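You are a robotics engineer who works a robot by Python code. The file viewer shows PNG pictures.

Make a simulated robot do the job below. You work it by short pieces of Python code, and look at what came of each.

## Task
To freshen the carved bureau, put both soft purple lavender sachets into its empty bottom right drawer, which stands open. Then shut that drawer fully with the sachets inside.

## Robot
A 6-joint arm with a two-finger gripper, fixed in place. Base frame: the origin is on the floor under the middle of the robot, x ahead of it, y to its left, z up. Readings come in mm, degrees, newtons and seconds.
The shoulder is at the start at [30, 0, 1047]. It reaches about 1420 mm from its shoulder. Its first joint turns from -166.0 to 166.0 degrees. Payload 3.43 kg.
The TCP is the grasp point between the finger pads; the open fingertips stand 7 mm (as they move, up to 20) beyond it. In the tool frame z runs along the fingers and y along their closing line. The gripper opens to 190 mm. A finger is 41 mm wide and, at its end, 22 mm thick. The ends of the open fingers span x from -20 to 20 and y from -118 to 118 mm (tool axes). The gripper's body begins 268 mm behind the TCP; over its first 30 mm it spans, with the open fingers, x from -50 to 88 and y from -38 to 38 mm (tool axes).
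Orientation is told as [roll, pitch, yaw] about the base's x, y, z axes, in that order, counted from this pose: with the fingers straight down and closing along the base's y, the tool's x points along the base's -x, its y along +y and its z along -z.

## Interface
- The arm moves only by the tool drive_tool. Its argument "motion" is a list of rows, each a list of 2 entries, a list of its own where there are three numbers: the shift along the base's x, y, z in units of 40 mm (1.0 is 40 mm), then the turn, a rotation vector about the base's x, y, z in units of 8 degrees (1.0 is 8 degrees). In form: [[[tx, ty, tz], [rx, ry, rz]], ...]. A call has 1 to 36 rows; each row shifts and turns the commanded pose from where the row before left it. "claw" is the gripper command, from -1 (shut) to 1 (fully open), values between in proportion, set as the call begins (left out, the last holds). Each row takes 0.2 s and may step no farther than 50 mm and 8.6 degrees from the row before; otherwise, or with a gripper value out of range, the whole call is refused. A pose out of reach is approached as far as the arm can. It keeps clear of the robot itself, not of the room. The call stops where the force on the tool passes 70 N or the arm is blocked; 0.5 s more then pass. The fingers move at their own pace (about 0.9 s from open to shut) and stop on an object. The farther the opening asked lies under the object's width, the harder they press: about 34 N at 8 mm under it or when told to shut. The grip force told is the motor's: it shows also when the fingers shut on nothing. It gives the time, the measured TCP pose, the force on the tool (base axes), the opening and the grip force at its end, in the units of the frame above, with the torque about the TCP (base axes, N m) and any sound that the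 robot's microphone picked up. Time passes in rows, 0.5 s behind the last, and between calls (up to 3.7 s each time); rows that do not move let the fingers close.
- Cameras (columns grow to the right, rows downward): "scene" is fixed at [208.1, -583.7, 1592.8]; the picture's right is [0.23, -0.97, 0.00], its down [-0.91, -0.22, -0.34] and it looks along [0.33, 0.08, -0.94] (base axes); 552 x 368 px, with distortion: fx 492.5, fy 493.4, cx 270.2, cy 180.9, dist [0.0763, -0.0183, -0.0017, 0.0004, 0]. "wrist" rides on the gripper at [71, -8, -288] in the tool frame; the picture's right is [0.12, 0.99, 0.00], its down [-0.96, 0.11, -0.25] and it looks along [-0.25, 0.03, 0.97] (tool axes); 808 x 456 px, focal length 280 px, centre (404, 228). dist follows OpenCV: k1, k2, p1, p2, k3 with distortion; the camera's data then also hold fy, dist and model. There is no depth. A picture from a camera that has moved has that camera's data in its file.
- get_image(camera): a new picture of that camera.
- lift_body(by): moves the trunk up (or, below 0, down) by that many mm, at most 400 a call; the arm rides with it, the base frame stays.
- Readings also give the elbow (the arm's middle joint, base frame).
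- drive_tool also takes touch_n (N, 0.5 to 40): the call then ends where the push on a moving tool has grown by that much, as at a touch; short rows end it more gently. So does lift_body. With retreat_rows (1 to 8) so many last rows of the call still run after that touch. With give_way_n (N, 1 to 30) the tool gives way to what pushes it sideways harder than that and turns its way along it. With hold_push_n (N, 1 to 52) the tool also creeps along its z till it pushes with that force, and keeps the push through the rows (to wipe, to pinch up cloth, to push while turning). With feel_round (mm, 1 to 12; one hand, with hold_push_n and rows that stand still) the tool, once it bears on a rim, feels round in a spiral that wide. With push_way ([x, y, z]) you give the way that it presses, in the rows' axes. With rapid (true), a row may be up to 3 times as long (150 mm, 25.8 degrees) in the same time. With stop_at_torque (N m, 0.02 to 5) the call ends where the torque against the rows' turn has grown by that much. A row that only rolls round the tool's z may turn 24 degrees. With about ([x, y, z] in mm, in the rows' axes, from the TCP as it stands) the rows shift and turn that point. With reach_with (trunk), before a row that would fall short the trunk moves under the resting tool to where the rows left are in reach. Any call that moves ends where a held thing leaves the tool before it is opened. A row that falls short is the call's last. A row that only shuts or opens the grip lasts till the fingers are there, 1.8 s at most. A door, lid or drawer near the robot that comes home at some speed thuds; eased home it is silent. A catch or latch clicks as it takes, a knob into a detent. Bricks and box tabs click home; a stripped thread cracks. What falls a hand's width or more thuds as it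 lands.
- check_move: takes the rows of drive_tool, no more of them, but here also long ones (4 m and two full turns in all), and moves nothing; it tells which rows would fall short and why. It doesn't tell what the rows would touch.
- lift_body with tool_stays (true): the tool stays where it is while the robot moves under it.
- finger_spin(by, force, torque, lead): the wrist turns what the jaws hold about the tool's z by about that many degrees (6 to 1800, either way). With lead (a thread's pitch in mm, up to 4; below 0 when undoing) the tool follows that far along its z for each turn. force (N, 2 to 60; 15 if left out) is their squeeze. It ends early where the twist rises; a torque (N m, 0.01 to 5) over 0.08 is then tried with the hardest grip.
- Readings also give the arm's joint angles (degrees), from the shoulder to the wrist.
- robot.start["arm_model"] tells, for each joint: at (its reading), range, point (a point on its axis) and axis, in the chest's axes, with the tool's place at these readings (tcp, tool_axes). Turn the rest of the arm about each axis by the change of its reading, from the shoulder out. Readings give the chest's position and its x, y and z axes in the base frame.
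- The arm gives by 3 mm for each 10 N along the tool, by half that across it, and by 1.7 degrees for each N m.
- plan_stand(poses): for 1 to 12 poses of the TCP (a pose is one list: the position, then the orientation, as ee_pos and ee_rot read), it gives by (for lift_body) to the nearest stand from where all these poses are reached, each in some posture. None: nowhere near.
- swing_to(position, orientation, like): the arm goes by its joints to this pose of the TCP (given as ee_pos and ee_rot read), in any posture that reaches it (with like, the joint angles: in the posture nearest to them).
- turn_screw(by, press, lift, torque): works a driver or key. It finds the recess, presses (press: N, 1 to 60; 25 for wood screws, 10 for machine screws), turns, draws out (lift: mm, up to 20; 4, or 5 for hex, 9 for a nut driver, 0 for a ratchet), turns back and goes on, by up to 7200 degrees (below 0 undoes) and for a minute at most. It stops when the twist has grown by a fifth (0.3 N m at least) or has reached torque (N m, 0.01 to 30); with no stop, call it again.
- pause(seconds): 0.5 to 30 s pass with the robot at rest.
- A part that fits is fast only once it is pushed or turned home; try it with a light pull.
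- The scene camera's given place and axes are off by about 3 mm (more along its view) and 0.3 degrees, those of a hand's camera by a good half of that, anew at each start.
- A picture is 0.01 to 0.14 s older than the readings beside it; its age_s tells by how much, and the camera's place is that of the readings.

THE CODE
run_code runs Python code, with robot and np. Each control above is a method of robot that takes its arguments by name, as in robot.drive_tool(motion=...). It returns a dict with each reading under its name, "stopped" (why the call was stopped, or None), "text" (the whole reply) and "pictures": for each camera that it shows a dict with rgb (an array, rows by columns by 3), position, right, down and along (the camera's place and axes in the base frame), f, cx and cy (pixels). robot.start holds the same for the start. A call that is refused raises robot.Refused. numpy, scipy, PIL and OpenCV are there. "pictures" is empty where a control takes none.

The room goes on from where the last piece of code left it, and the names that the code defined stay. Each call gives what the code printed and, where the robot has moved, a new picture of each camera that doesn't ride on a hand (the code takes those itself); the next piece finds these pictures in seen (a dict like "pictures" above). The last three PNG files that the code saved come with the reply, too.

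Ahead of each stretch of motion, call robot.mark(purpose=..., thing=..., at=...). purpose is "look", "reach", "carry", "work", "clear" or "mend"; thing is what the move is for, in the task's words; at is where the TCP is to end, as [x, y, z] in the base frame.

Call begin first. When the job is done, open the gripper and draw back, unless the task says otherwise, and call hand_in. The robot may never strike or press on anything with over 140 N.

Request:
begin()

```text
The code runs in /workdir/runs/start0.
time: 0.0
ee_pos: [701.2, -225.9, 297.0]
ee_rot: [0.0, 0.2, -0.1]
force: [-0.1, -0.1, -0.2]
ft_torque: [-0.03, -0.02, -0.01]
width: 190.1
finger_force: 0.2
joint angles: [18.6, 77.8, 0.0, 89.1, 0.0, 13.1, -18.6]
elbow: [567.4, -182.2, 1122.0]
trunk travel left (down, up): [-24.0, 416.0]
chest position: [1.2, 0.6, 1046.0]
chest axes: [[1.0, -0.0004, -0.0011], [0.0004, 1.0, 0.0], [0.0011, 0.0, 1.0]]
at 0 s; pictures: scene
```

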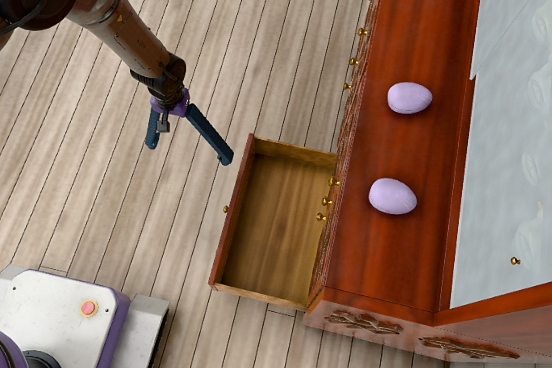

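```python
import cv2
from PIL import Image
print({k:v for k,v in robot.start.items() if k not in('pictures',)})
def save(p,name,sc=1,crop=None):
    im=Image.fromarray(p['rgb'])
    if crop: im=im.crop(crop)
    im=im.resize((int(im.width*sc),int(im.height*sc)),Image.BICUBIC); im.save(name)
s0=robot.get_image(camera='scene')['pictures']['scene']
w0=robot.get_image(camera='wrist')['pictures']['wrist']
print({k:v for k,v in s0.items() if k!='rgb'});print({k:v for k,v in w0.items() if k!='rgb'})
save(s0,'s.png',3);save(w0,'w.png',2)
```

```text
{'stopped': None, 'text': 'time: 0.0\nee_pos: [701.2, -225.9, 297.0]\nee_rot: [0.0, 0.2, -0.1]\nforce: [-0.1, -0.1, -0.2]\nft_torque: [-0.03, -0.02, -0.01]\nwidth: 190.1\nfinger_force: 0.2\njoint angles: [18.6, 77.8, 0.0, 89.1, 0.0, 13.1, -18.6]\nelbow: [567.4, -182.2, 1122.0]\ntrunk travel left (down, up): [-24.0, 416.0]\nchest position: [1.2, 0.6, 1046.0]\nchest axes: [[1.0, -0.0004, -0.0011], [0.0004, 1.0, 0.0], [0.0011, 0.0, 1.0]]', 'time': 0.0, 'ee_pos': [701.2, -225.9, 297.0], 'ee_rot': [0.0, 0.2, -0.1], 'force': [-0.1, -0.1, -0.2], 'ft_torque': [-0.03, -0.02, -0.01], 'width': 190.1, 'finger_force': 0.2, 'joint angles': [18.6, 77.8, 0.0, 89.1, 0.0, 13.1, -18.6], 'elbow': [567.4, -182.2, 1122.0], 'trunk travel left (down, up)': [-24.0, 416.0], 'chest position': [1.2, 0.6, 1046.0], 'chest axes': [[1.0, -0.0004, -0.0011], [0.0004, 1.0, 0.0], [0.0011, 0.0, 1.0]], 'arm_model': {'at': [18.64, 77.79, 0.0, 89.1, -0.01, 13.11, -18.62], 'range': [[-164.0, 164.0], [-84.0, 118.0], [0.0, 0.0], [2.0, 147.0], [-164.0, 164.0], [-115.0, 115.0], [-172.0, 172.0]], 'point': [[29.0, 0.0, -176.5], [28.9, 0.0, 1.5], [187.2, -53.4, 37.9], [565.7, -181.1, 78.7], [636.9, -205.0, -45.0], [700.1, -226.3, -329.7], [700.2, -226.3, -399.7]], 'axis': [[0.0011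, 0.0, -1.0], [0.3196, 0.9476, 0.0003], [0.0, 0.0, 0.0], [0.3196, 0.9476, 0.0003], [0.216, -0.0725, -0.9737], [0.3194, 0.9476, 0.0003], [0.0011, -0.0001, -1.0]], 'slides': [False, False, False, False, False, False, False], 'tcp': [700.6, -226.3, -744.7], 'tool_axes': [[-1.0, 0.0002, -0.0011], [0.0002, 1.0, -0.0001], [0.0011, -0.0001, -1.0]]}}
{'position': array([ 208.1, -583.7, 1592.8]), 'right': array([ 0.2304, -0.9731,  0.    ]), 'down': array([-0.9146, -0.2165, -0.3415]), 'along': array([ 0.3323,  0.0787, -0.9399]), 'f': 492.5, 'cx': 270.2, 'cy': 180.9, 'fy': 493.4, 'dist': array([ 0.0763, -0.0183, -0.0017,  0.0004,  0.    ]), 'model': 'radial', 'age_s': 0.065}
{'position': array([ 630.2, -234.4,  586.8]), 'right': array([-0.1187,  0.993 , -0.0014]), 'down': array([0.9629, 0.1155, 0.2437]), 'along': array([ 0.2421,  0.0276, -0.9699]), 'f': 280.3, 'cx': 404.0, 'cy': 228.0, 'age_s': 0.027}
at 0 s; pictures: s.png, w.png
```

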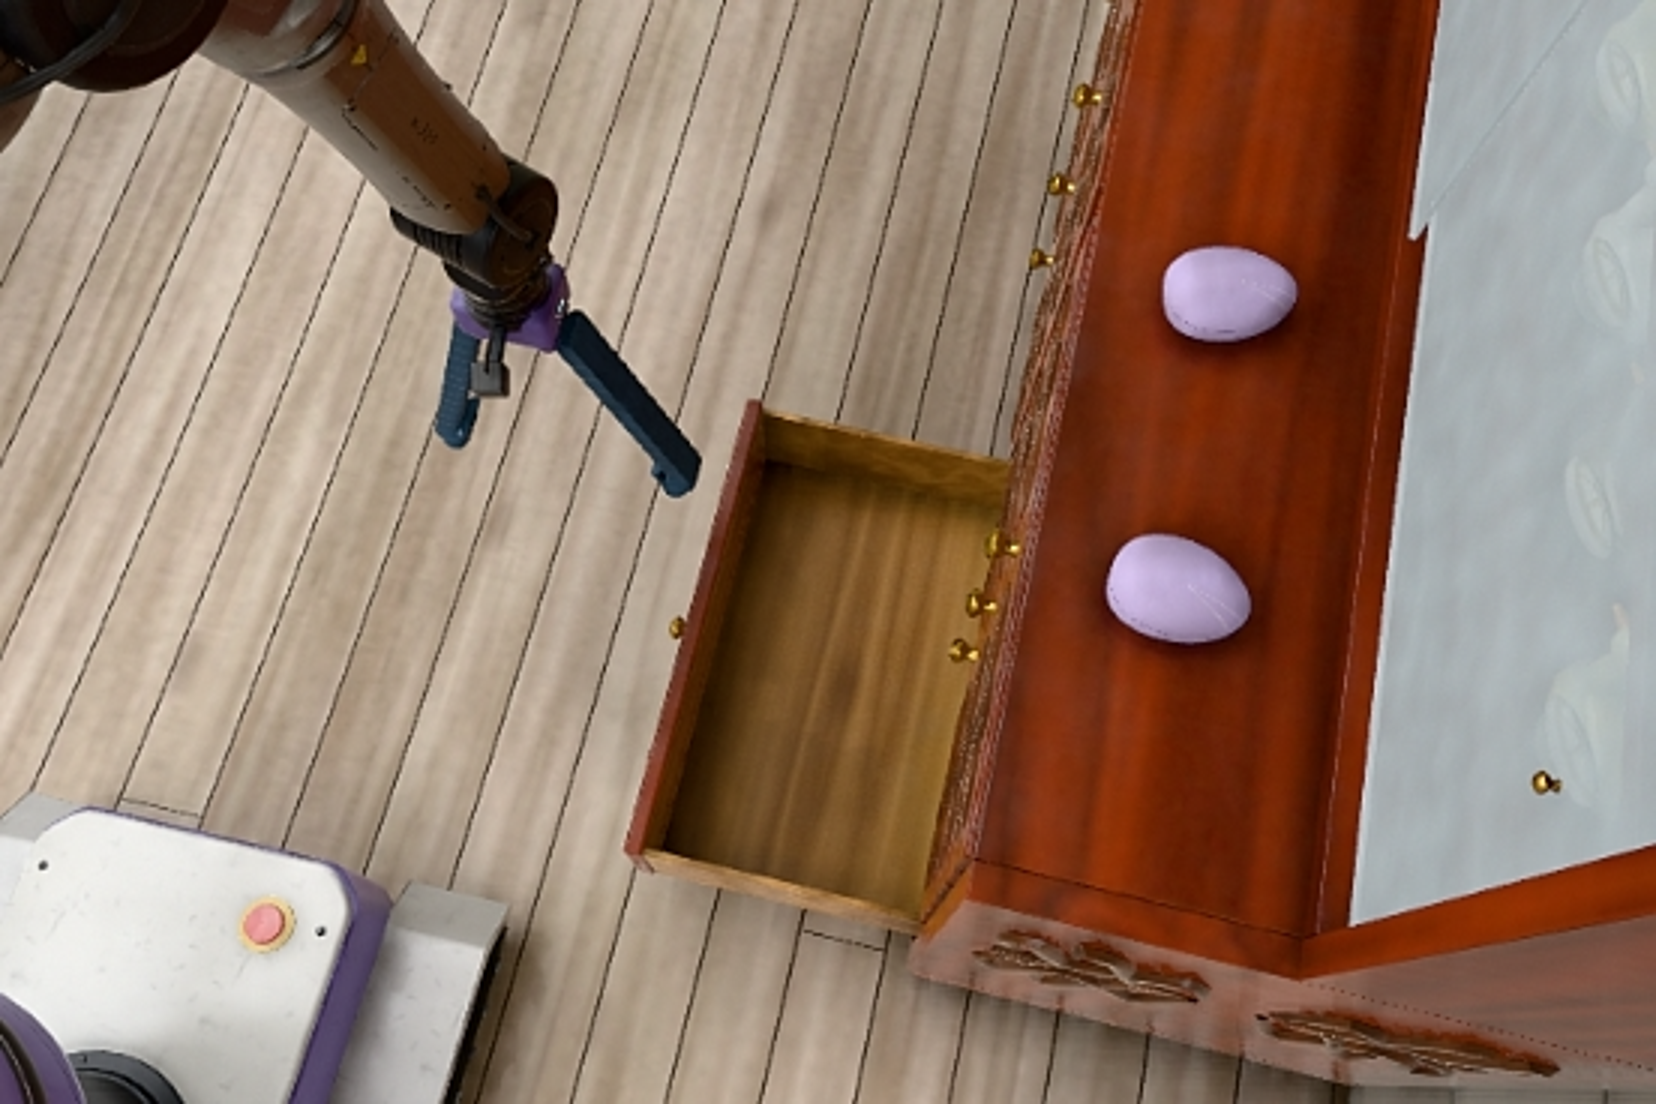

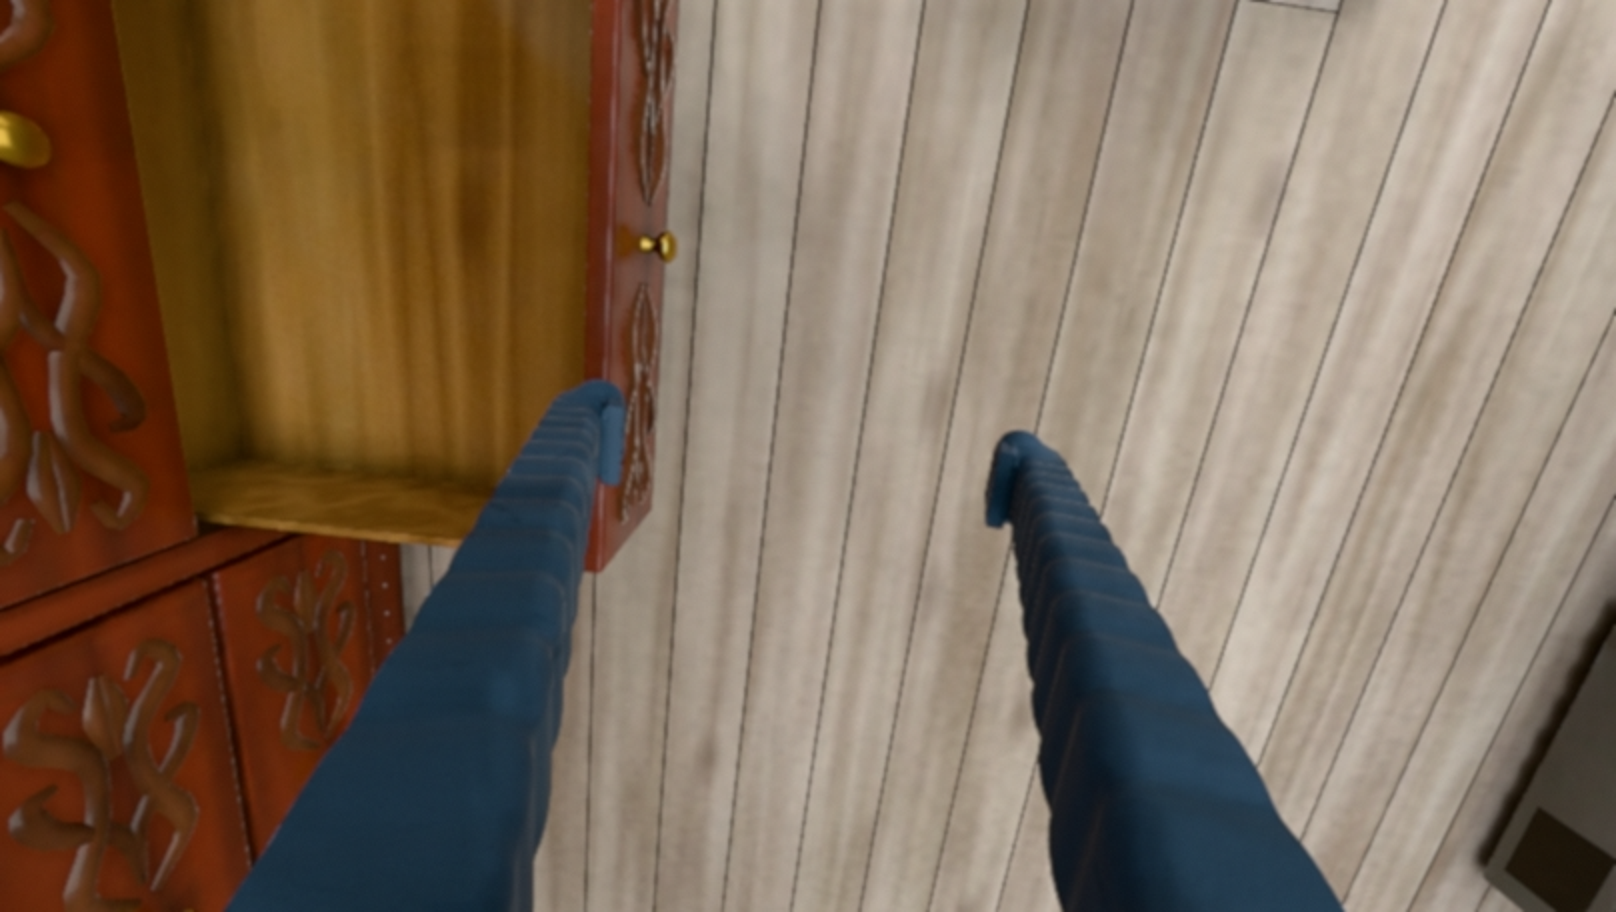

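```python
def ray(p,u,v):
    if 'dist' in p:
        K=np.array([[p['f'],0,p['cx']],[0,p.get('fy',p['f']),p['cy']],[0,0,1]])
        x,y=cv2.undistortPoints(np.array([[[u,v]]],float),K,np.array(p['dist']))[0,0]
    else: x,y=(u-p['cx'])/p['f'],(v-p['cy'])/p['f']
    d=np.array(p['along'])+x*np.array(p['right'])+y*np.array(p['down'])
    return np.array(p['position'],float),d/np.linalg.norm(d)
def onp(p,u,v,val,ax=2):
    o,d=ray(p,u,v); return o+d*(val-o[ax])/d[ax]
def tri(*rs):
    A=0;b=0
    for o,d in rs:
        M=np.eye(3)-np.outer(d,d);A=A+M;b=b+M@o
    x=np.linalg.solve(A,b)
    return x.round(1),[round(np.linalg.norm(np.cross(x-o,d)),1) for o,d in rs]
def proj(p,X):
    X=np.array(X,float)-p['position'];c=np.array([X@p['right'],X@p['down'],X@p['along']])
    K=np.array([[p['f'],0,p['cx']],[0,p.get('fy',p['f']),p['cy']],[0,0,1]])
    return cv2.projectPoints(c[None],np.zeros(3),np.zeros(3),K,np.array(p.get('dist',np.zeros(5)),float))[0][0,0]
print('knob',tri(ray(s0,677/3,628/3),ray(w0,667/2,246/2)))
print('front top outer corner',tri(ray(s0,748/3,401/3),ray(w0,600/2,571/2)))
print('side top at carcass',tri(ray(s0,1010/3,461/3),ray(w0,200/2,520/2)))
print('finger tips',proj(s0,[701,-226-106,290])*3,proj(s0,[701,-226+106,290])*3)
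save(s0,'s.png',6,(190,110,370,330));save(s0,'s2.png',6,(320,50,500,250));save(w0,'w.png',4,(0,0,400,320))
```

```text
knob (array([ 596. , -348.2,  142.7]), [np.float64(4.0), np.float64(4.0)])
front top outer corner (array([ 836. , -368.1,  199.3]), [np.float64(1.7), np.float64(1.7)])
side top at carcass (array([ 823.2, -644.3,  215.8]), [np.float64(3.0), np.float64(3.0)])
finger tips [672.64632485 479.13251543] [458.83404201 431.59999579]
at 0 s; pictures: s.png, s2.png, w.png
```

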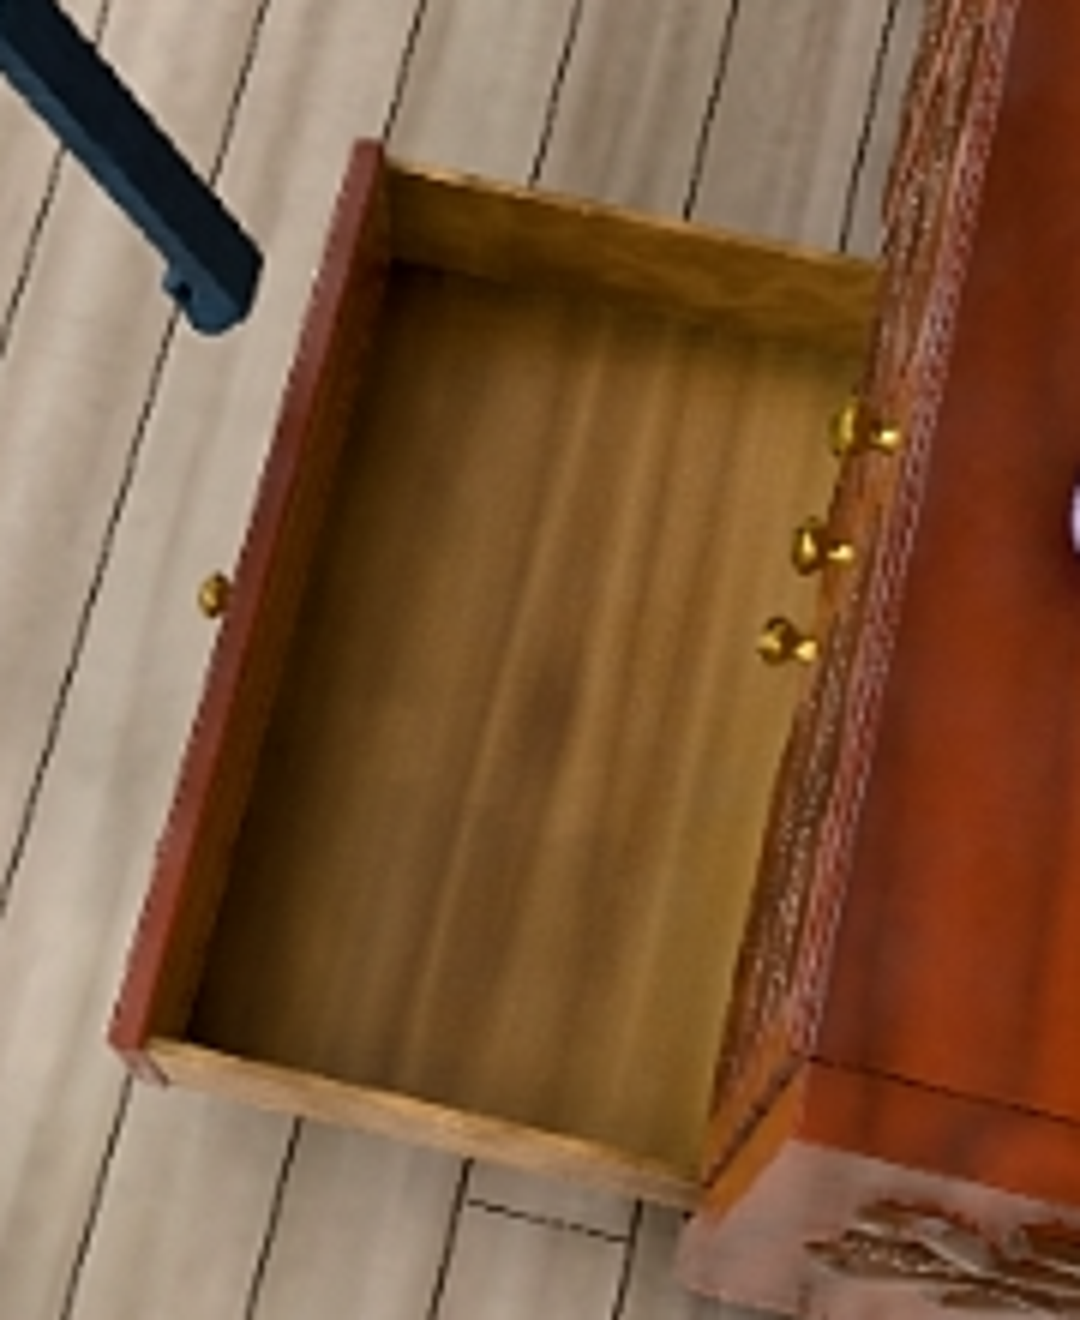

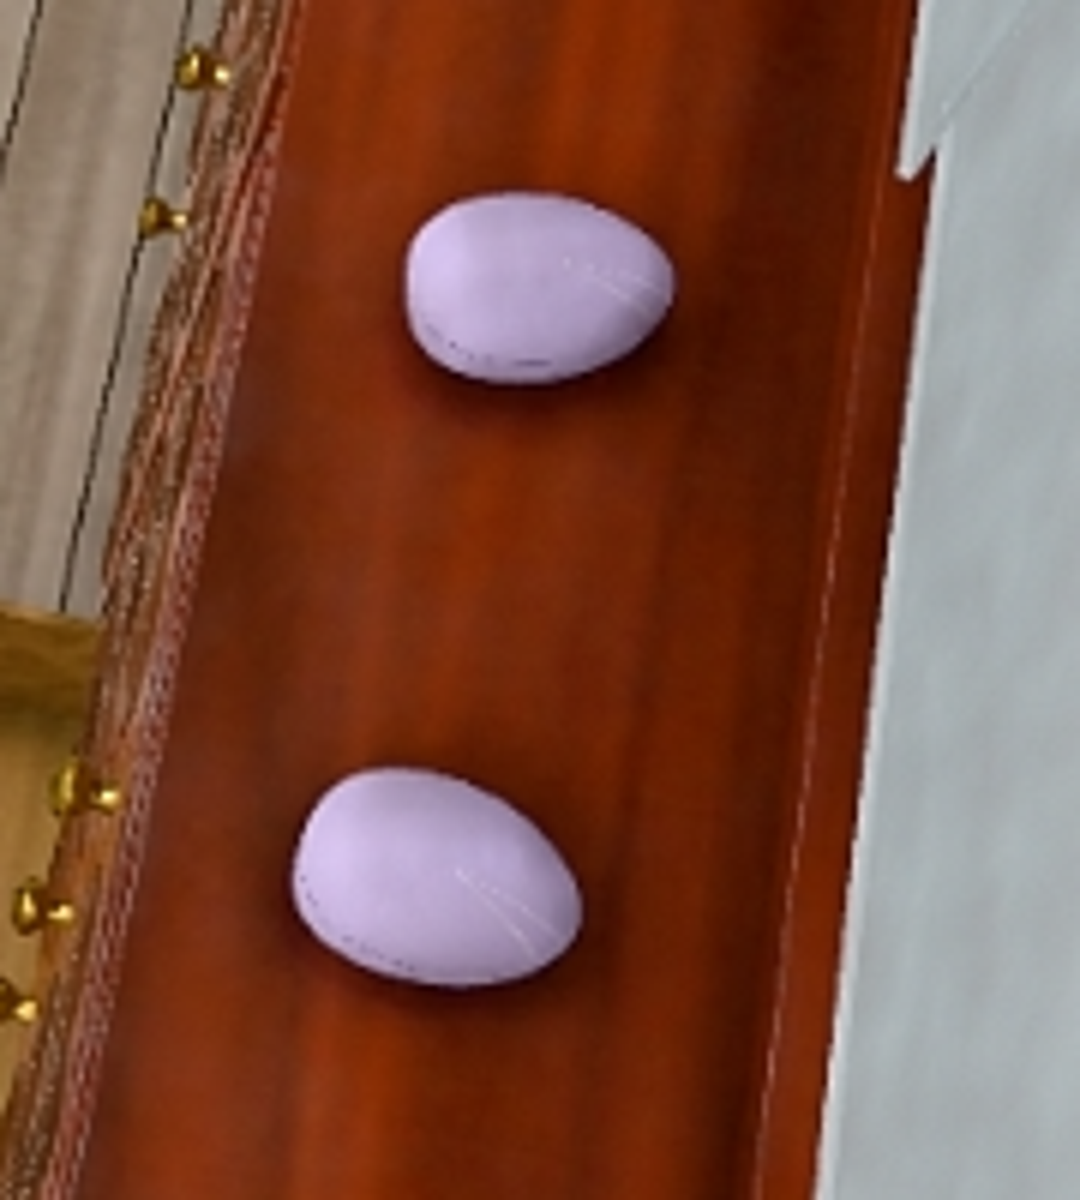

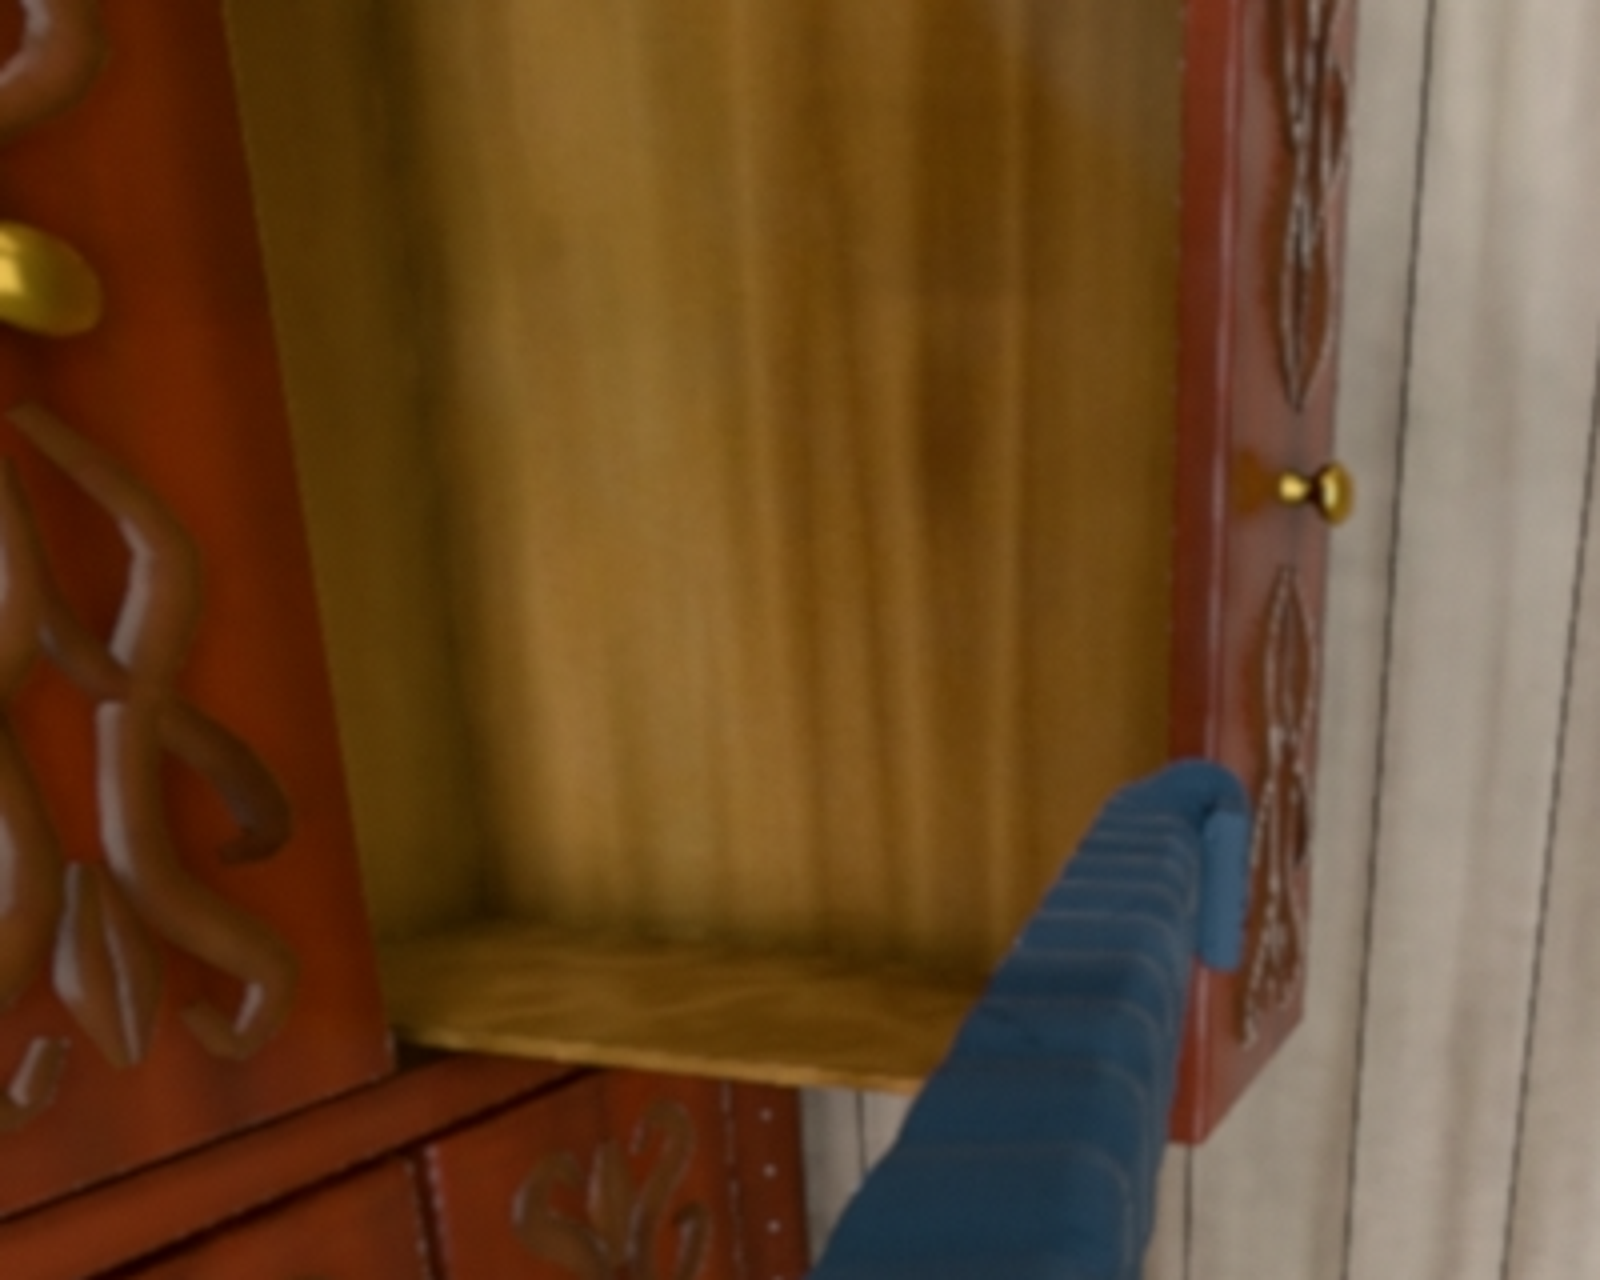

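```python
def S1(u,v): return (190+u/6,110+v/6)
def S2(u,v): return (320+u/6,50+v/6)
for off in (0,-0.5):
  print('off',off)
  print('knob',tri(ray(s0,*(np.array(S1(212,595))+off)),ray(w0,1335/4,493/4)))
  print('corner',tri(ray(s0,*(np.array(S1(354,139))+off)),ray(w0,1200/4,1143/4)))
  print('knob2',tri(ray(s0,*(np.array(S1(773,641))+off)),ray(w0,40/4,280/4)))
for uv in [(773,641),(808,546),(848,428)]: print('knobs',onp(s0,*S1(*uv),596,0))
for uv in [(354,139),(383,143),(108,1043),(143,1049),(880,262),(700,1183)]: print('top',onp(s0,*S1(*uv),208))
print('foot',onp(s0,*S1(676,1285),0))
print('inner floor',onp(s0,*S1(392,260),822,0))
for z in (700,750,800):
    print(z,'corner',onp(s0,*S1(800,1138),z),onp(s0,1135/3,0,z),'back',onp(s0,1303/3,975/3,z),onp(s0,1315/3,935/3,z),onp(s0,1425/3,0,z))
    print('  sach',onp(s0,*S2(538,287),z+20),onp(s0,*S2(437,877),z+20))
for uv in [(1350,927),(1656,845),(1656,915),(1545,783)]:print(onp(s0,uv[0]/3,uv[1]/3,-850,1))
```

```text
off 0
knob (array([ 596.2, -347.4,  143.7]), [np.float64(3.7), np.float64(3.7)])
corner (array([ 835.6, -367.2,  201.9]), [np.float64(2.3), np.float64(2.3)])
knob2 (array([ 596.2, -627.6,  285.1]), [np.float64(2.9), np.float64(2.9)])
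off -0.5
knob (array([ 596.5, -346.3,  147.8]), [np.float64(3.6), np.float64(3.6)])
corner (array([ 834.5, -366. ,  205.5]), [np.float64(3.0), np.float64(3.0)])
knob2 (array([ 596.6, -625.8,  286.6]), [np.float64(3.2), np.float64(3.2)])
knobs [ 596.         -628.14263558  295.47174769]
knobs [ 596.         -629.2297174   438.45059597]
knobs [ 596.         -629.08690592  579.8255374 ]
top [ 835.30328846 -367.69601278  208.        ]
top [ 836.56115972 -382.80327068  208.        ]
top [ 363.0255038  -369.79878866  208.        ]
top [ 364.07388688 -386.25255049  208.        ]
top [ 830.04469222 -644.51410277  208.        ]
top [ 364.72976164 -648.67977665  208.        ]
foot [ 335.6647742 -656.7039353    0.       ]
inner floor [ 822.         -387.74587928   91.01259453]
700 corner [ 328.4659433  -651.59141021  700.        ] [ 987.08370367 -642.3839429   700.        ] back [ 332.02578179 -844.86688591  700.        ] [ 355.81381755 -849.10191795  700.        ] [1030.94096633 -845.1760514   700.        ]
  sach [ 751.22942439 -740.22328516  720.        ] [ 539.72565996 -738.99970938  720.        ]
750 corner [ 321.72501905 -647.7892479   750.        ] [ 943.45782421 -639.09743177  750.        ] back [ 325.08549383 -830.24060422  750.        ] [ 347.54131433 -834.23845929  750.        ] [ 984.85892296 -830.53245533  750.        ]
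  sach [ 720.1152273  -731.25655251  770.        ] [ 520.72785635 -730.10307158  770.        ]
800 corner [ 314.98409481 -643.98708559  800.        ] [ 899.83194474 -635.81092063  800.        ] back [ 318.14520587 -815.61432252  800.        ] [ 339.26881111 -819.37500062  800.        ] [ 938.7768796  -815.88885926  800.        ]
  sach [ 689.00103021 -722.28981986  820.        ] [ 501.73005273 -721.20643378  820.        ]
[ 355.15688581 -850.          756.62969966]
[ 353.87074112 -850.         1064.31112446]
[ 329.53688023 -850.         1065.79652615]
[ 392.72376439 -850.          977.79457446]
at 0 s; pictures: none, as the robot has not moved
```

```python
from scipy.spatial.transform import Rotation as Ro, Slerp
from scipy.interpolate import CubicSpline, PchipInterpolator
R0=np.diag([-1.,1,-1])
def purple(p,minA=200):
    a=p['rgb'].astype(int); m=((a[...,2]>a[...,1]+10)&(a[...,0]>a[...,1]+3)&(a[...,2]>90)&(a[...,1]>60)).astype(np.uint8)
    m=cv2.morphologyEx(m,cv2.MORPH_OPEN,np.ones((3,3)))
    cs,_=cv2.findContours(m,cv2.RETR_EXTERNAL,cv2.CHAIN_APPROX_NONE)
    return [c[:,0,:] for c in cs if cv2.contourArea(c)>minA]
def shape(p,c,z):
    P=np.array([onp(p,u+.5,v+.5,z) for u,v in c])[:,:2]
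    M=cv2.moments(P.astype(np.float32));cx,cy=M['m10']/M['m00'],M['m01']/M['m00']
    ang=0.5*np.arctan2(2*M['mu11'],M['mu20']-M['mu02']);e=np.array([np.cos(ang),np.sin(ang)]);n=np.array([-e[1],e[0]])
    return np.round([cx,cy,np.degrees(ang)%180,np.ptp(P@e),np.ptp(P@n)],1)
for c in purple(s0): print(c.mean(0),shape(s0,c,688))
def ori(yaw,tilt):  # yaw of the hand; tilt about the closing line, wrist leaning to the camera's side
    return Ro.from_euler('z',yaw,degrees=True)*Ro.from_euler('y',-tilt,degrees=True)
last=robot.start
def cur(): return np.array(last['ee_pos'],float),Ro.from_euler('xyz',last['ee_rot'],degrees=True)
def rows(wps,step=42,astep=7,start=None,ease=True):
    p0,r0=start or cur()
    P=np.array([p0]+[np.array(w[0],float) for w in wps]);Rs=Ro.concatenate([r0]+[w[1] for w in wps])
    d=[max(np.linalg.norm(P[i+1]-P[i])/step,np.degrees((Rs[i+1]*Rs[i].inv()).magnitude())/astep,1e-3) for i in range(len(P)-1)]
    t=np.r_[0,np.cumsum(d)];f=PchipInterpolator(t,P);sl=Slerp(t,Rs)
    tt=np.linspace(0,t[-1],400);pp=f(tt);rr=sl(tt)
    ds=np.maximum(np.linalg.norm(np.diff(pp,axis=0),axis=1)/step,np.degrees((rr[1:]*rr[:-1].inv()).magnitude())/astep)
    s=np.r_[0,np.cumsum(ds)];n=max(1,int(np.ceil(s[-1])))
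    while True:
        w=np.ones(n)
        if ease and n>=3:
            w=np.minimum(1,np.minimum((np.arange(n)+1)/2.5,(n-np.arange(n))/2.5))
        if s[-1]*w.max()/w.sum()<=1: break
        n+=1
    ts=np.clip(np.interp(np.r_[0,np.cumsum(w)]/w.sum()*s[-1],s,tt),0,t[-1]);pp=f(ts);rr=sl(ts)
    return [[((pp[i+1]-pp[i])/40).tolist(),((rr[i+1]*rr[i].inv()).as_rotvec(degrees=True)/8).tolist()] for i in range(n)],pp
def go(m,**k):
    global last
    last=robot.drive_tool(motion=m,**k);print(last['text']);return last
def claw(w): return w/95-1
print(ori(-90,20).as_matrix()@R0)
m,pp=rows([([660,-330,620],ori(-45,10)),([570,-560,800],ori(-85,18)),([556,-695,805],ori(-97,20))])
print(pp.round());print(robot.check_move(motion=m)['text'])
print(robot.plan_stand(poses=[[770,-746,690]+list(ori(-78,20).as_euler('xyz',degrees=True)),[770,-710,790]+list(ori(-78,20).as_euler('xyz',degrees=True)),[520,-515,115]+list(ori(-90,20).as_euler('xyz',degrees=True)),[680,-515,115]+list(ori(-90,20).as_euler('xyz',degrees=True))])['text'])
```

```text
[ 13.56818182 350.70454545] [ 129.1 -154.1   54.1   75.7   17.7]
[113.47674419 328.9244186 ] [ 199.4 -307.     5.   129.1   33.7]
[391.48739496 196.51260504] [ 550.7 -743.1   88.2   90.3   69.9]
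[408.09174312  97.29357798] [ 771.2 -743.9  111.7   91.3   71.5]
[[-1.66533454e-16  1.00000000e+00  8.32667268e-17]
 [ 9.39692621e-01  1.66533454e-16 -3.42020143e-01]
 [-3.42020143e-01  2.77555756e-17 -9.39692621e-01]]
[[ 701. -226.  297.]
 [ 701. -227.  313.]
 [ 699. -231.  346.]
 [ 696. -238.  386.]
 [ 693. -247.  426.]
 [ 688. -259.  465.]
 [ 683. -272.  503.]
 [ 677. -288.  541.]
 [ 670. -306.  577.]
 [ 662. -325.  612.]
 [ 653. -347.  646.]
 [ 641. -371.  677.]
 [ 628. -397.  706.]
 [ 615. -426.  733.]
 [ 602. -456.  757.]
 [ 589. -489.  778.]
 [ 578. -525.  793.]
 [ 569. -565.  800.]
 [ 564. -605.  803.]
 [ 559. -646.  804.]
 [ 557. -679.  805.]
 [ 556. -695.  805.]]
every row is in reach
by: 0.0
at 0 s; pictures: scene
```

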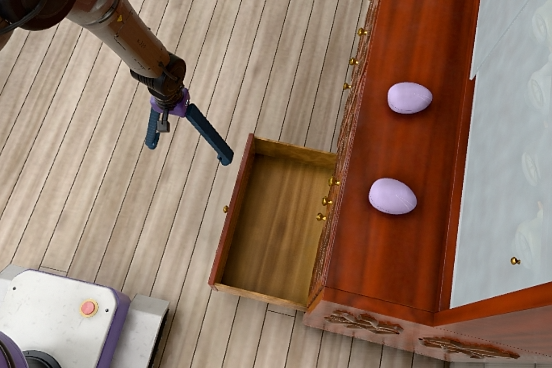

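```python
robot.mark(purpose='reach',thing='near lavender sachet',at=[552,-702,803])
m,pp=rows([([660,-330,620],ori(-48,10)),([572,-560,795],ori(-85,18)),([552,-702,803],ori(-92,20))])
go(m,claw=claw(115))
w1=robot.get_image(camera='wrist')['pictures']['wrist'];save(w1,'w.png',2)
```

```text
time: 5.3
ee_pos: [552.7, -702.9, 805.7]
ee_rot: [0.1, -20.2, -92.0]
force: [0.3, 0.5, 0.1]
ft_torque: [-0.04, 0.0, -0.01]
width: 114.9
finger_force: 0.1
joint angles: [46.7, 41.6, 0.0, 89.1, -23.9, 37.1, 62.9]
elbow: [313.5, -298.6, 1443.6]
joints allow a turn about the tool's z of: [110.0, -230.0]
trunk travel left (down, up): [-24.0, 416.0]
chest position: [0.8, 0.7, 1046.0]
chest axes: [[1.0, -0.0002, -0.0007], [0.0002, 1.0, 0.0], [0.0007, 0.0, 1.0]]
at 5 s; pictures: scene, w.png
```

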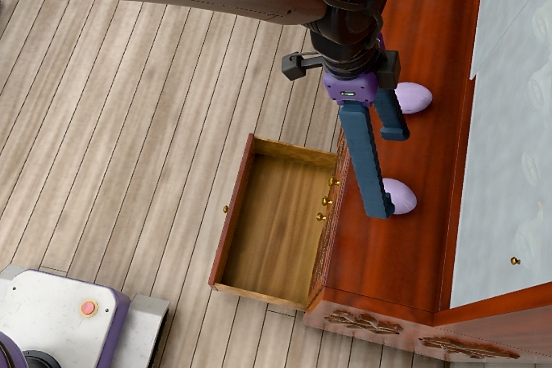

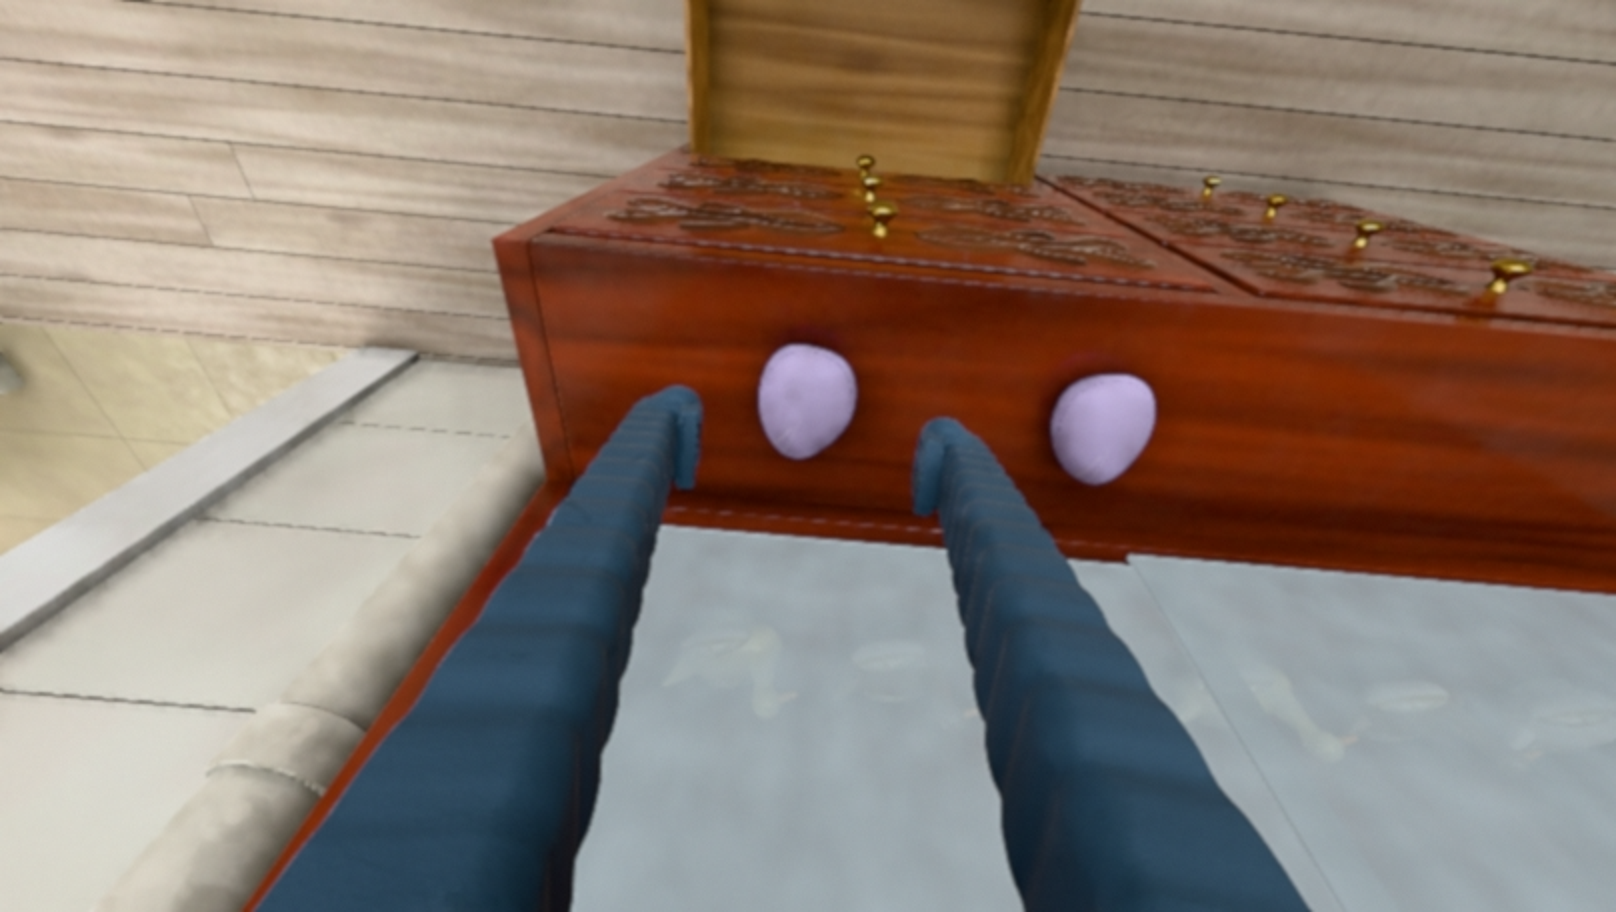

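```python
cs=[c for c in purple(s0) if c[:,0].mean()>300];cw=purple(w1)
def cen(c):
    M=cv2.moments(c.astype(np.float32));return M['m10']/M['m00']+.5,M['m01']/M['m00']+.5
cw=sorted(cw,key=lambda c:c[:,0].mean());print([cen(c) for c in cw])
for a,b in zip(cs,cw):
    X,e=tri(ray(s0,*cen(a)),ray(w1,*cen(b)));print(X,e,shape(s0,a,X[2]),shape(w1,b,X[2]))
print('corner',tri(ray(s0,*S1(800,1138)),ray(w1,492/2,240/2)))
print('seam',tri(ray(s0,*S1(808,1058)),ray(w1,527/2,241/2)))
print('back corner',tri(ray(s0,1303/3,975/3),ray(w1,547/2,482/2)))
print('glass',tri(ray(s0,*S2(897,176)),ray(w1,1127/2,554/2)))
for a,b in zip([(773,641),(808,546),(848,428)],[(865,161),(871,182),(882,212)]):print('knob',tri(ray(s0,*S1(*a)),ray(w1,b[0]/2,b[1]/2)))
print('knob2 w0w1',tri(ray(w0,40/4,280/4),ray(w1,865/2,161/2)))
save(w1,'w.png',4,(230,60,620,300))
```

```text
[(402.8473376058232, 199.36351768336104), (551.7776596582407, 212.6342625403575)]
[ 550.9 -742.4  678.9] [np.float64(3.6), np.float64(3.6)] [ 554.1 -744.7   88.2   91.2   70.6] [ 548.5 -742.4   85.1   97.6   73. ]
[ 786.  -748.4  663. ] [np.float64(0.4), np.float64(0.4)] [ 786.8 -748.3  111.7   93.9   73.4] [ 786.1 -751.4  113.3  104.7   76.2]
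corner (array([ 331.3, -649.7,  669.4]), [np.float64(4.4), np.float64(4.4)])
seam (array([ 355.2, -647.7,  670. ]), [np.float64(4.1), np.float64(4.1)])
back corner (array([ 333.3, -849.3,  674.2]), [np.float64(3.7), np.float64(3.7)])
glass (array([ 839.4, -859.1,  688.3]), [np.float64(1.2), np.float64(1.2)])
knob (array([ 596. , -624.5,  290.8]), [np.float64(4.0), np.float64(4.0)])
knob (array([ 596., -626.,  434.]), [np.float64(3.7), np.float64(3.7)])
knob (array([ 597.7, -626.7,  571.3]), [np.float64(3.1), np.float64(3.1)])
knob2 w0w1 (array([ 594.5, -620.9,  288.8]), [np.float64(0.4), np.float64(0.4)])
at 5 s; pictures: w.png
```

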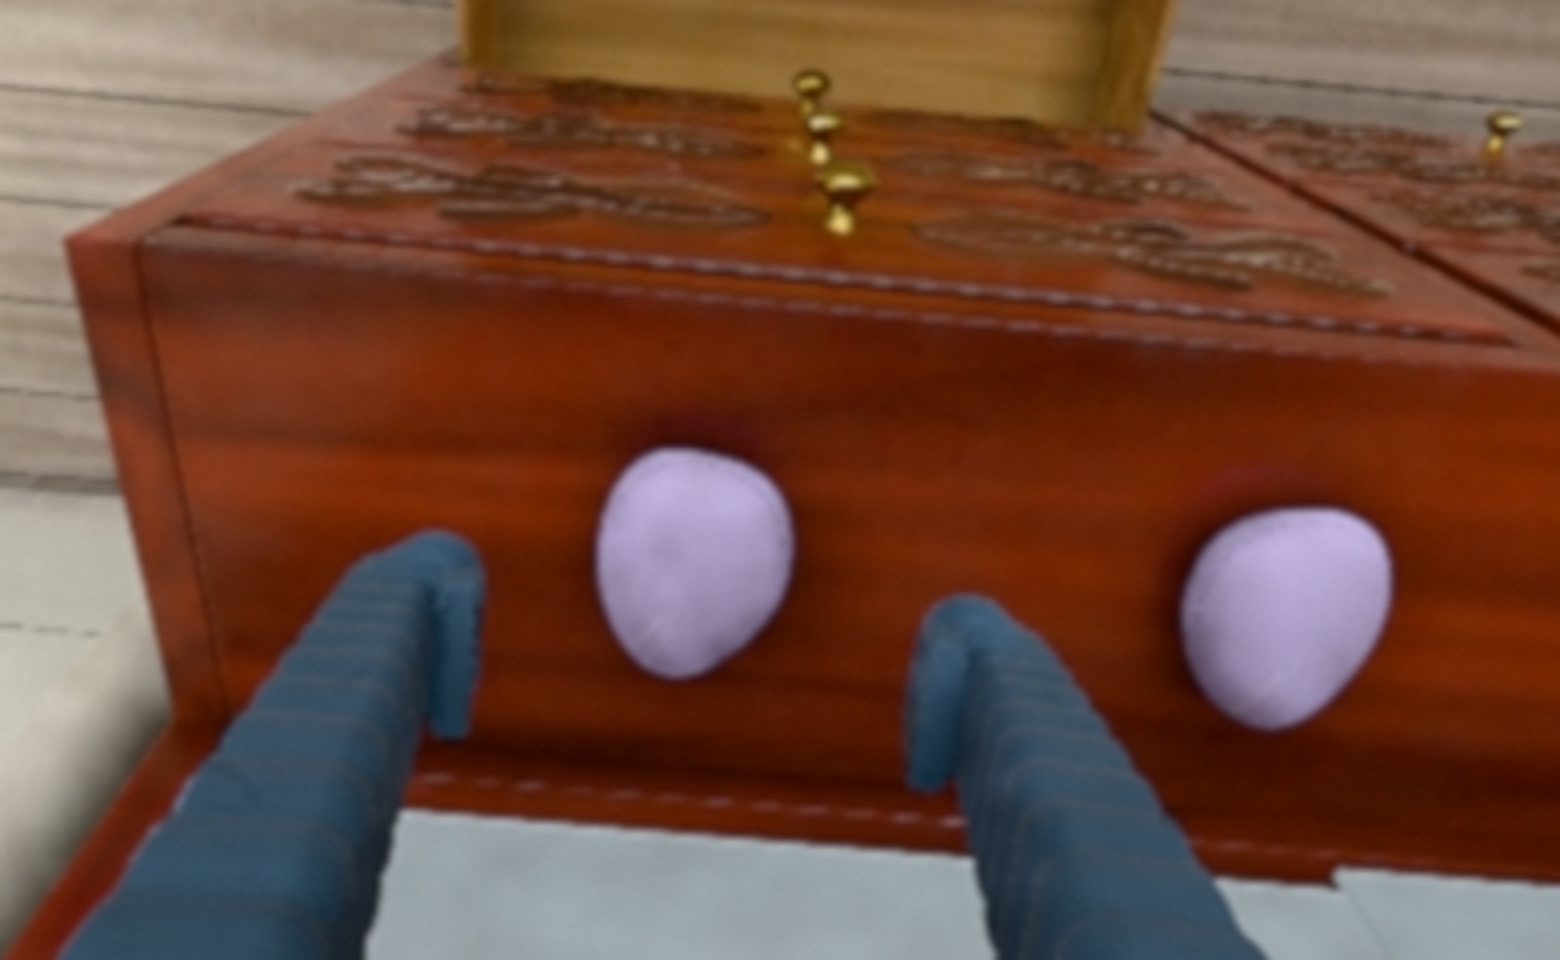

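```python
from scipy.optimize import least_squares
obs={'knob1':[(s0,S1(212,595)),(w0,(1337/4,493/4))],
'dcorner':[(s0,S1(354,139)),(w0,(1200/4,1143/4))],
'k2':[(s0,S1(773,641)),(w0,(40/4,280/4)),(w1,(230+811/4,60+83/4))],
'k3':[(s0,S1(808,546)),(w1,(230+824/4,60+124/4))],
'k4':[(s0,S1(848,428)),(w1,(230+846/4,60+181/4))],
'corner':[(s0,S1(800,1138)),(w1,(230+64/4,60+240/4))],
'seam':[(s0,S1(808,1058)),(w1,(230+134/4,60+243/4))],
'back':[(s0,(1303/3,975/3)),(w1,(230+173/4,60+722/4))],
'glass':[(s0,S2(897,176)),(w1,(230+1334/4,60+870/4))],
'A':[(s0,cen(cs[0])),(w1,cen(cw[0]))],'B':[(s0,cen(cs[1])),(w1,cen(cw[1]))],
'L1':[(s0,(1039/3,259/3)),(w1,(1211/2,182/2))],
'L2':[(s0,(1057/3,184/3)),(w1,(1276/2,201/2))],
'L3':[(s0,(1083/3,96/3)),(w1,(1369/2,228/2))],
}
def adj(p,x):
    q=dict(p);B=np.array([p['right'],p['down'],p['along']]).T
    q['position']=np.array(p['position'])+B@x[:3];B=B@Ro.from_rotvec(x[3:6],degrees=True).as_matrix()
    q['right'],q['down'],q['along']=B.T;return q
def ba(obs):
    ks=list(obs);X0=np.array([tri(*[ray(p,*uv) for p,uv in obs[k]])[0] for k in ks])
    def res(x):
        r=list(x[:6]/[3,3,5,.25,.25,.25])+list(x[6:12]/[1.7,1.7,2.5,.15,.15,.15])
        for i,k in enumerate(ks):
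            for p,uv in obs[k]:
                q=adj(p,x[:6] if 'dist' in p else x[6:12]);r+=list((proj(q,x[12+3*i:15+3*i])-uv)/0.6)
        return np.array(r)
    o=least_squares(res,np.r_[np.zeros(12),X0.ravel()],loss='soft_l1')
    print(o.x[:12].round(2),np.abs(o.fun[12:]).max())
    for i,k in enumerate(ks):print(k,o.x[12+3*i:15+3*i].round(1))
    return o.x[:6],o.x[6:12]
xs,xw=ba(obs)
for z in (685,695):
  for a,b in zip(cs,cw):print(z,shape(adj(s0,xs),a,z),shape(adj(w1,xw),b,z))
```

```text
[-4.37 -0.3  -0.44 -0.1  -0.09  0.06 -0.16  1.    1.51 -0.01  0.03 -0.06] 1.2846788333932344
knob1 [ 595.1 -343.6  144.6]
dcorner [ 828.5 -362.7  212.9]
k2 [ 595.7 -623.2  285.6]
k3 [ 595.7 -624.4  430.1]
k4 [ 596.9 -624.4  570.1]
corner [ 329.8 -647.8  667.9]
seam [ 353.9 -646.2  668.8]
back [ 332.4 -846.4  674.2]
glass [ 828.4 -849.7  700.6]
A [ 548.9 -738.5  683.3]
B [ 774.3 -739.9  680. ]
L1 [1122.2 -627.9  108.5]
L2 [1102.5 -624.4  285.2]
L3 [1107.7 -625.2  423.7]
685 [ 548.8 -738.1   88.    90.5   70. ] [ 548.6 -740.4   85.1   95.9   71.7]
685 [ 769.7 -738.9  111.5   91.5   71.6] [ 772.4 -740.3  113.4   98.6   71.7]
695 [ 545.1 -736.3   88.    89.5   69.2] [ 548.6 -734.9   85.1   93.2   69.7]
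695 [ 763.5 -737.1  111.5   90.4   70.8] [ 766.3 -734.8  113.4   95.9   69.8]
at 5 s; pictures: none, as the robot has not moved
```

```python
robot.mark(purpose='reach',thing='near lavender sachet',at=[548.5,-737,692])
m,pp=rows([([548.5,-735,708],ori(-93,8))],step=32)
go(m,claw=claw(102))
m,pp=rows([([548.5,-737,692],ori(-93,8))],step=5,ease=False)
go(m,touch_n=3)
w2=robot.get_image(camera='wrist')['pictures']['wrist'];save(w2,'w.png',4,(230,100,620,340))
```

```text
time: 6.8
ee_pos: [548.1, -734.3, 707.1]
ee_rot: [-0.2, -7.8, -92.6]
force: [1.2, 0.2, -1.6]
ft_torque: [0.03, 0.05, -0.04]
width: 101.8
finger_force: 0.0
joint angles: [52.4, 53.8, 0.0, 73.8, -7.2, 46.8, 44.9]
elbow: [327.2, -386.9, 1348.2]
joints allow a turn about the tool's z of: [120.0, -210.0]
trunk travel left (down, up): [-24.0, 416.0]
chest position: [1.2, 0.7, 1046.0]
chest axes: [[1.0, -0.0001, -0.0011], [0.0001, 1.0, 0.0], [0.0011, 0.0, 1.0]]
time: 8.0
ee_pos: [548.2, -738.2, 692.7]
ee_rot: [0.3, -8.3, -93.3]
force: [0.2, 0.7, -0.1]
ft_torque: [-0.02, 0.02, 0.01]
width: 101.8
finger_force: 0.0
joint angles: [52.6, 54.6, 0.0, 74.3, -7.3, 44.8, 45.4]
elbow: [331.4, -389.0, 1339.8]
joints allow a turn about the tool's z of: [120.0, -210.0]
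trunk travel left (down, up): [-24.0, 416.0]
chest position: [0.8, 0.6, 1046.1]
chest axes: [[1.0, -0.0001, -0.0007], [0.0001, 1.0, 0.0001], [0.0007, -0.0001, 1.0]]
at 8 s; pictures: scene, w.png
```

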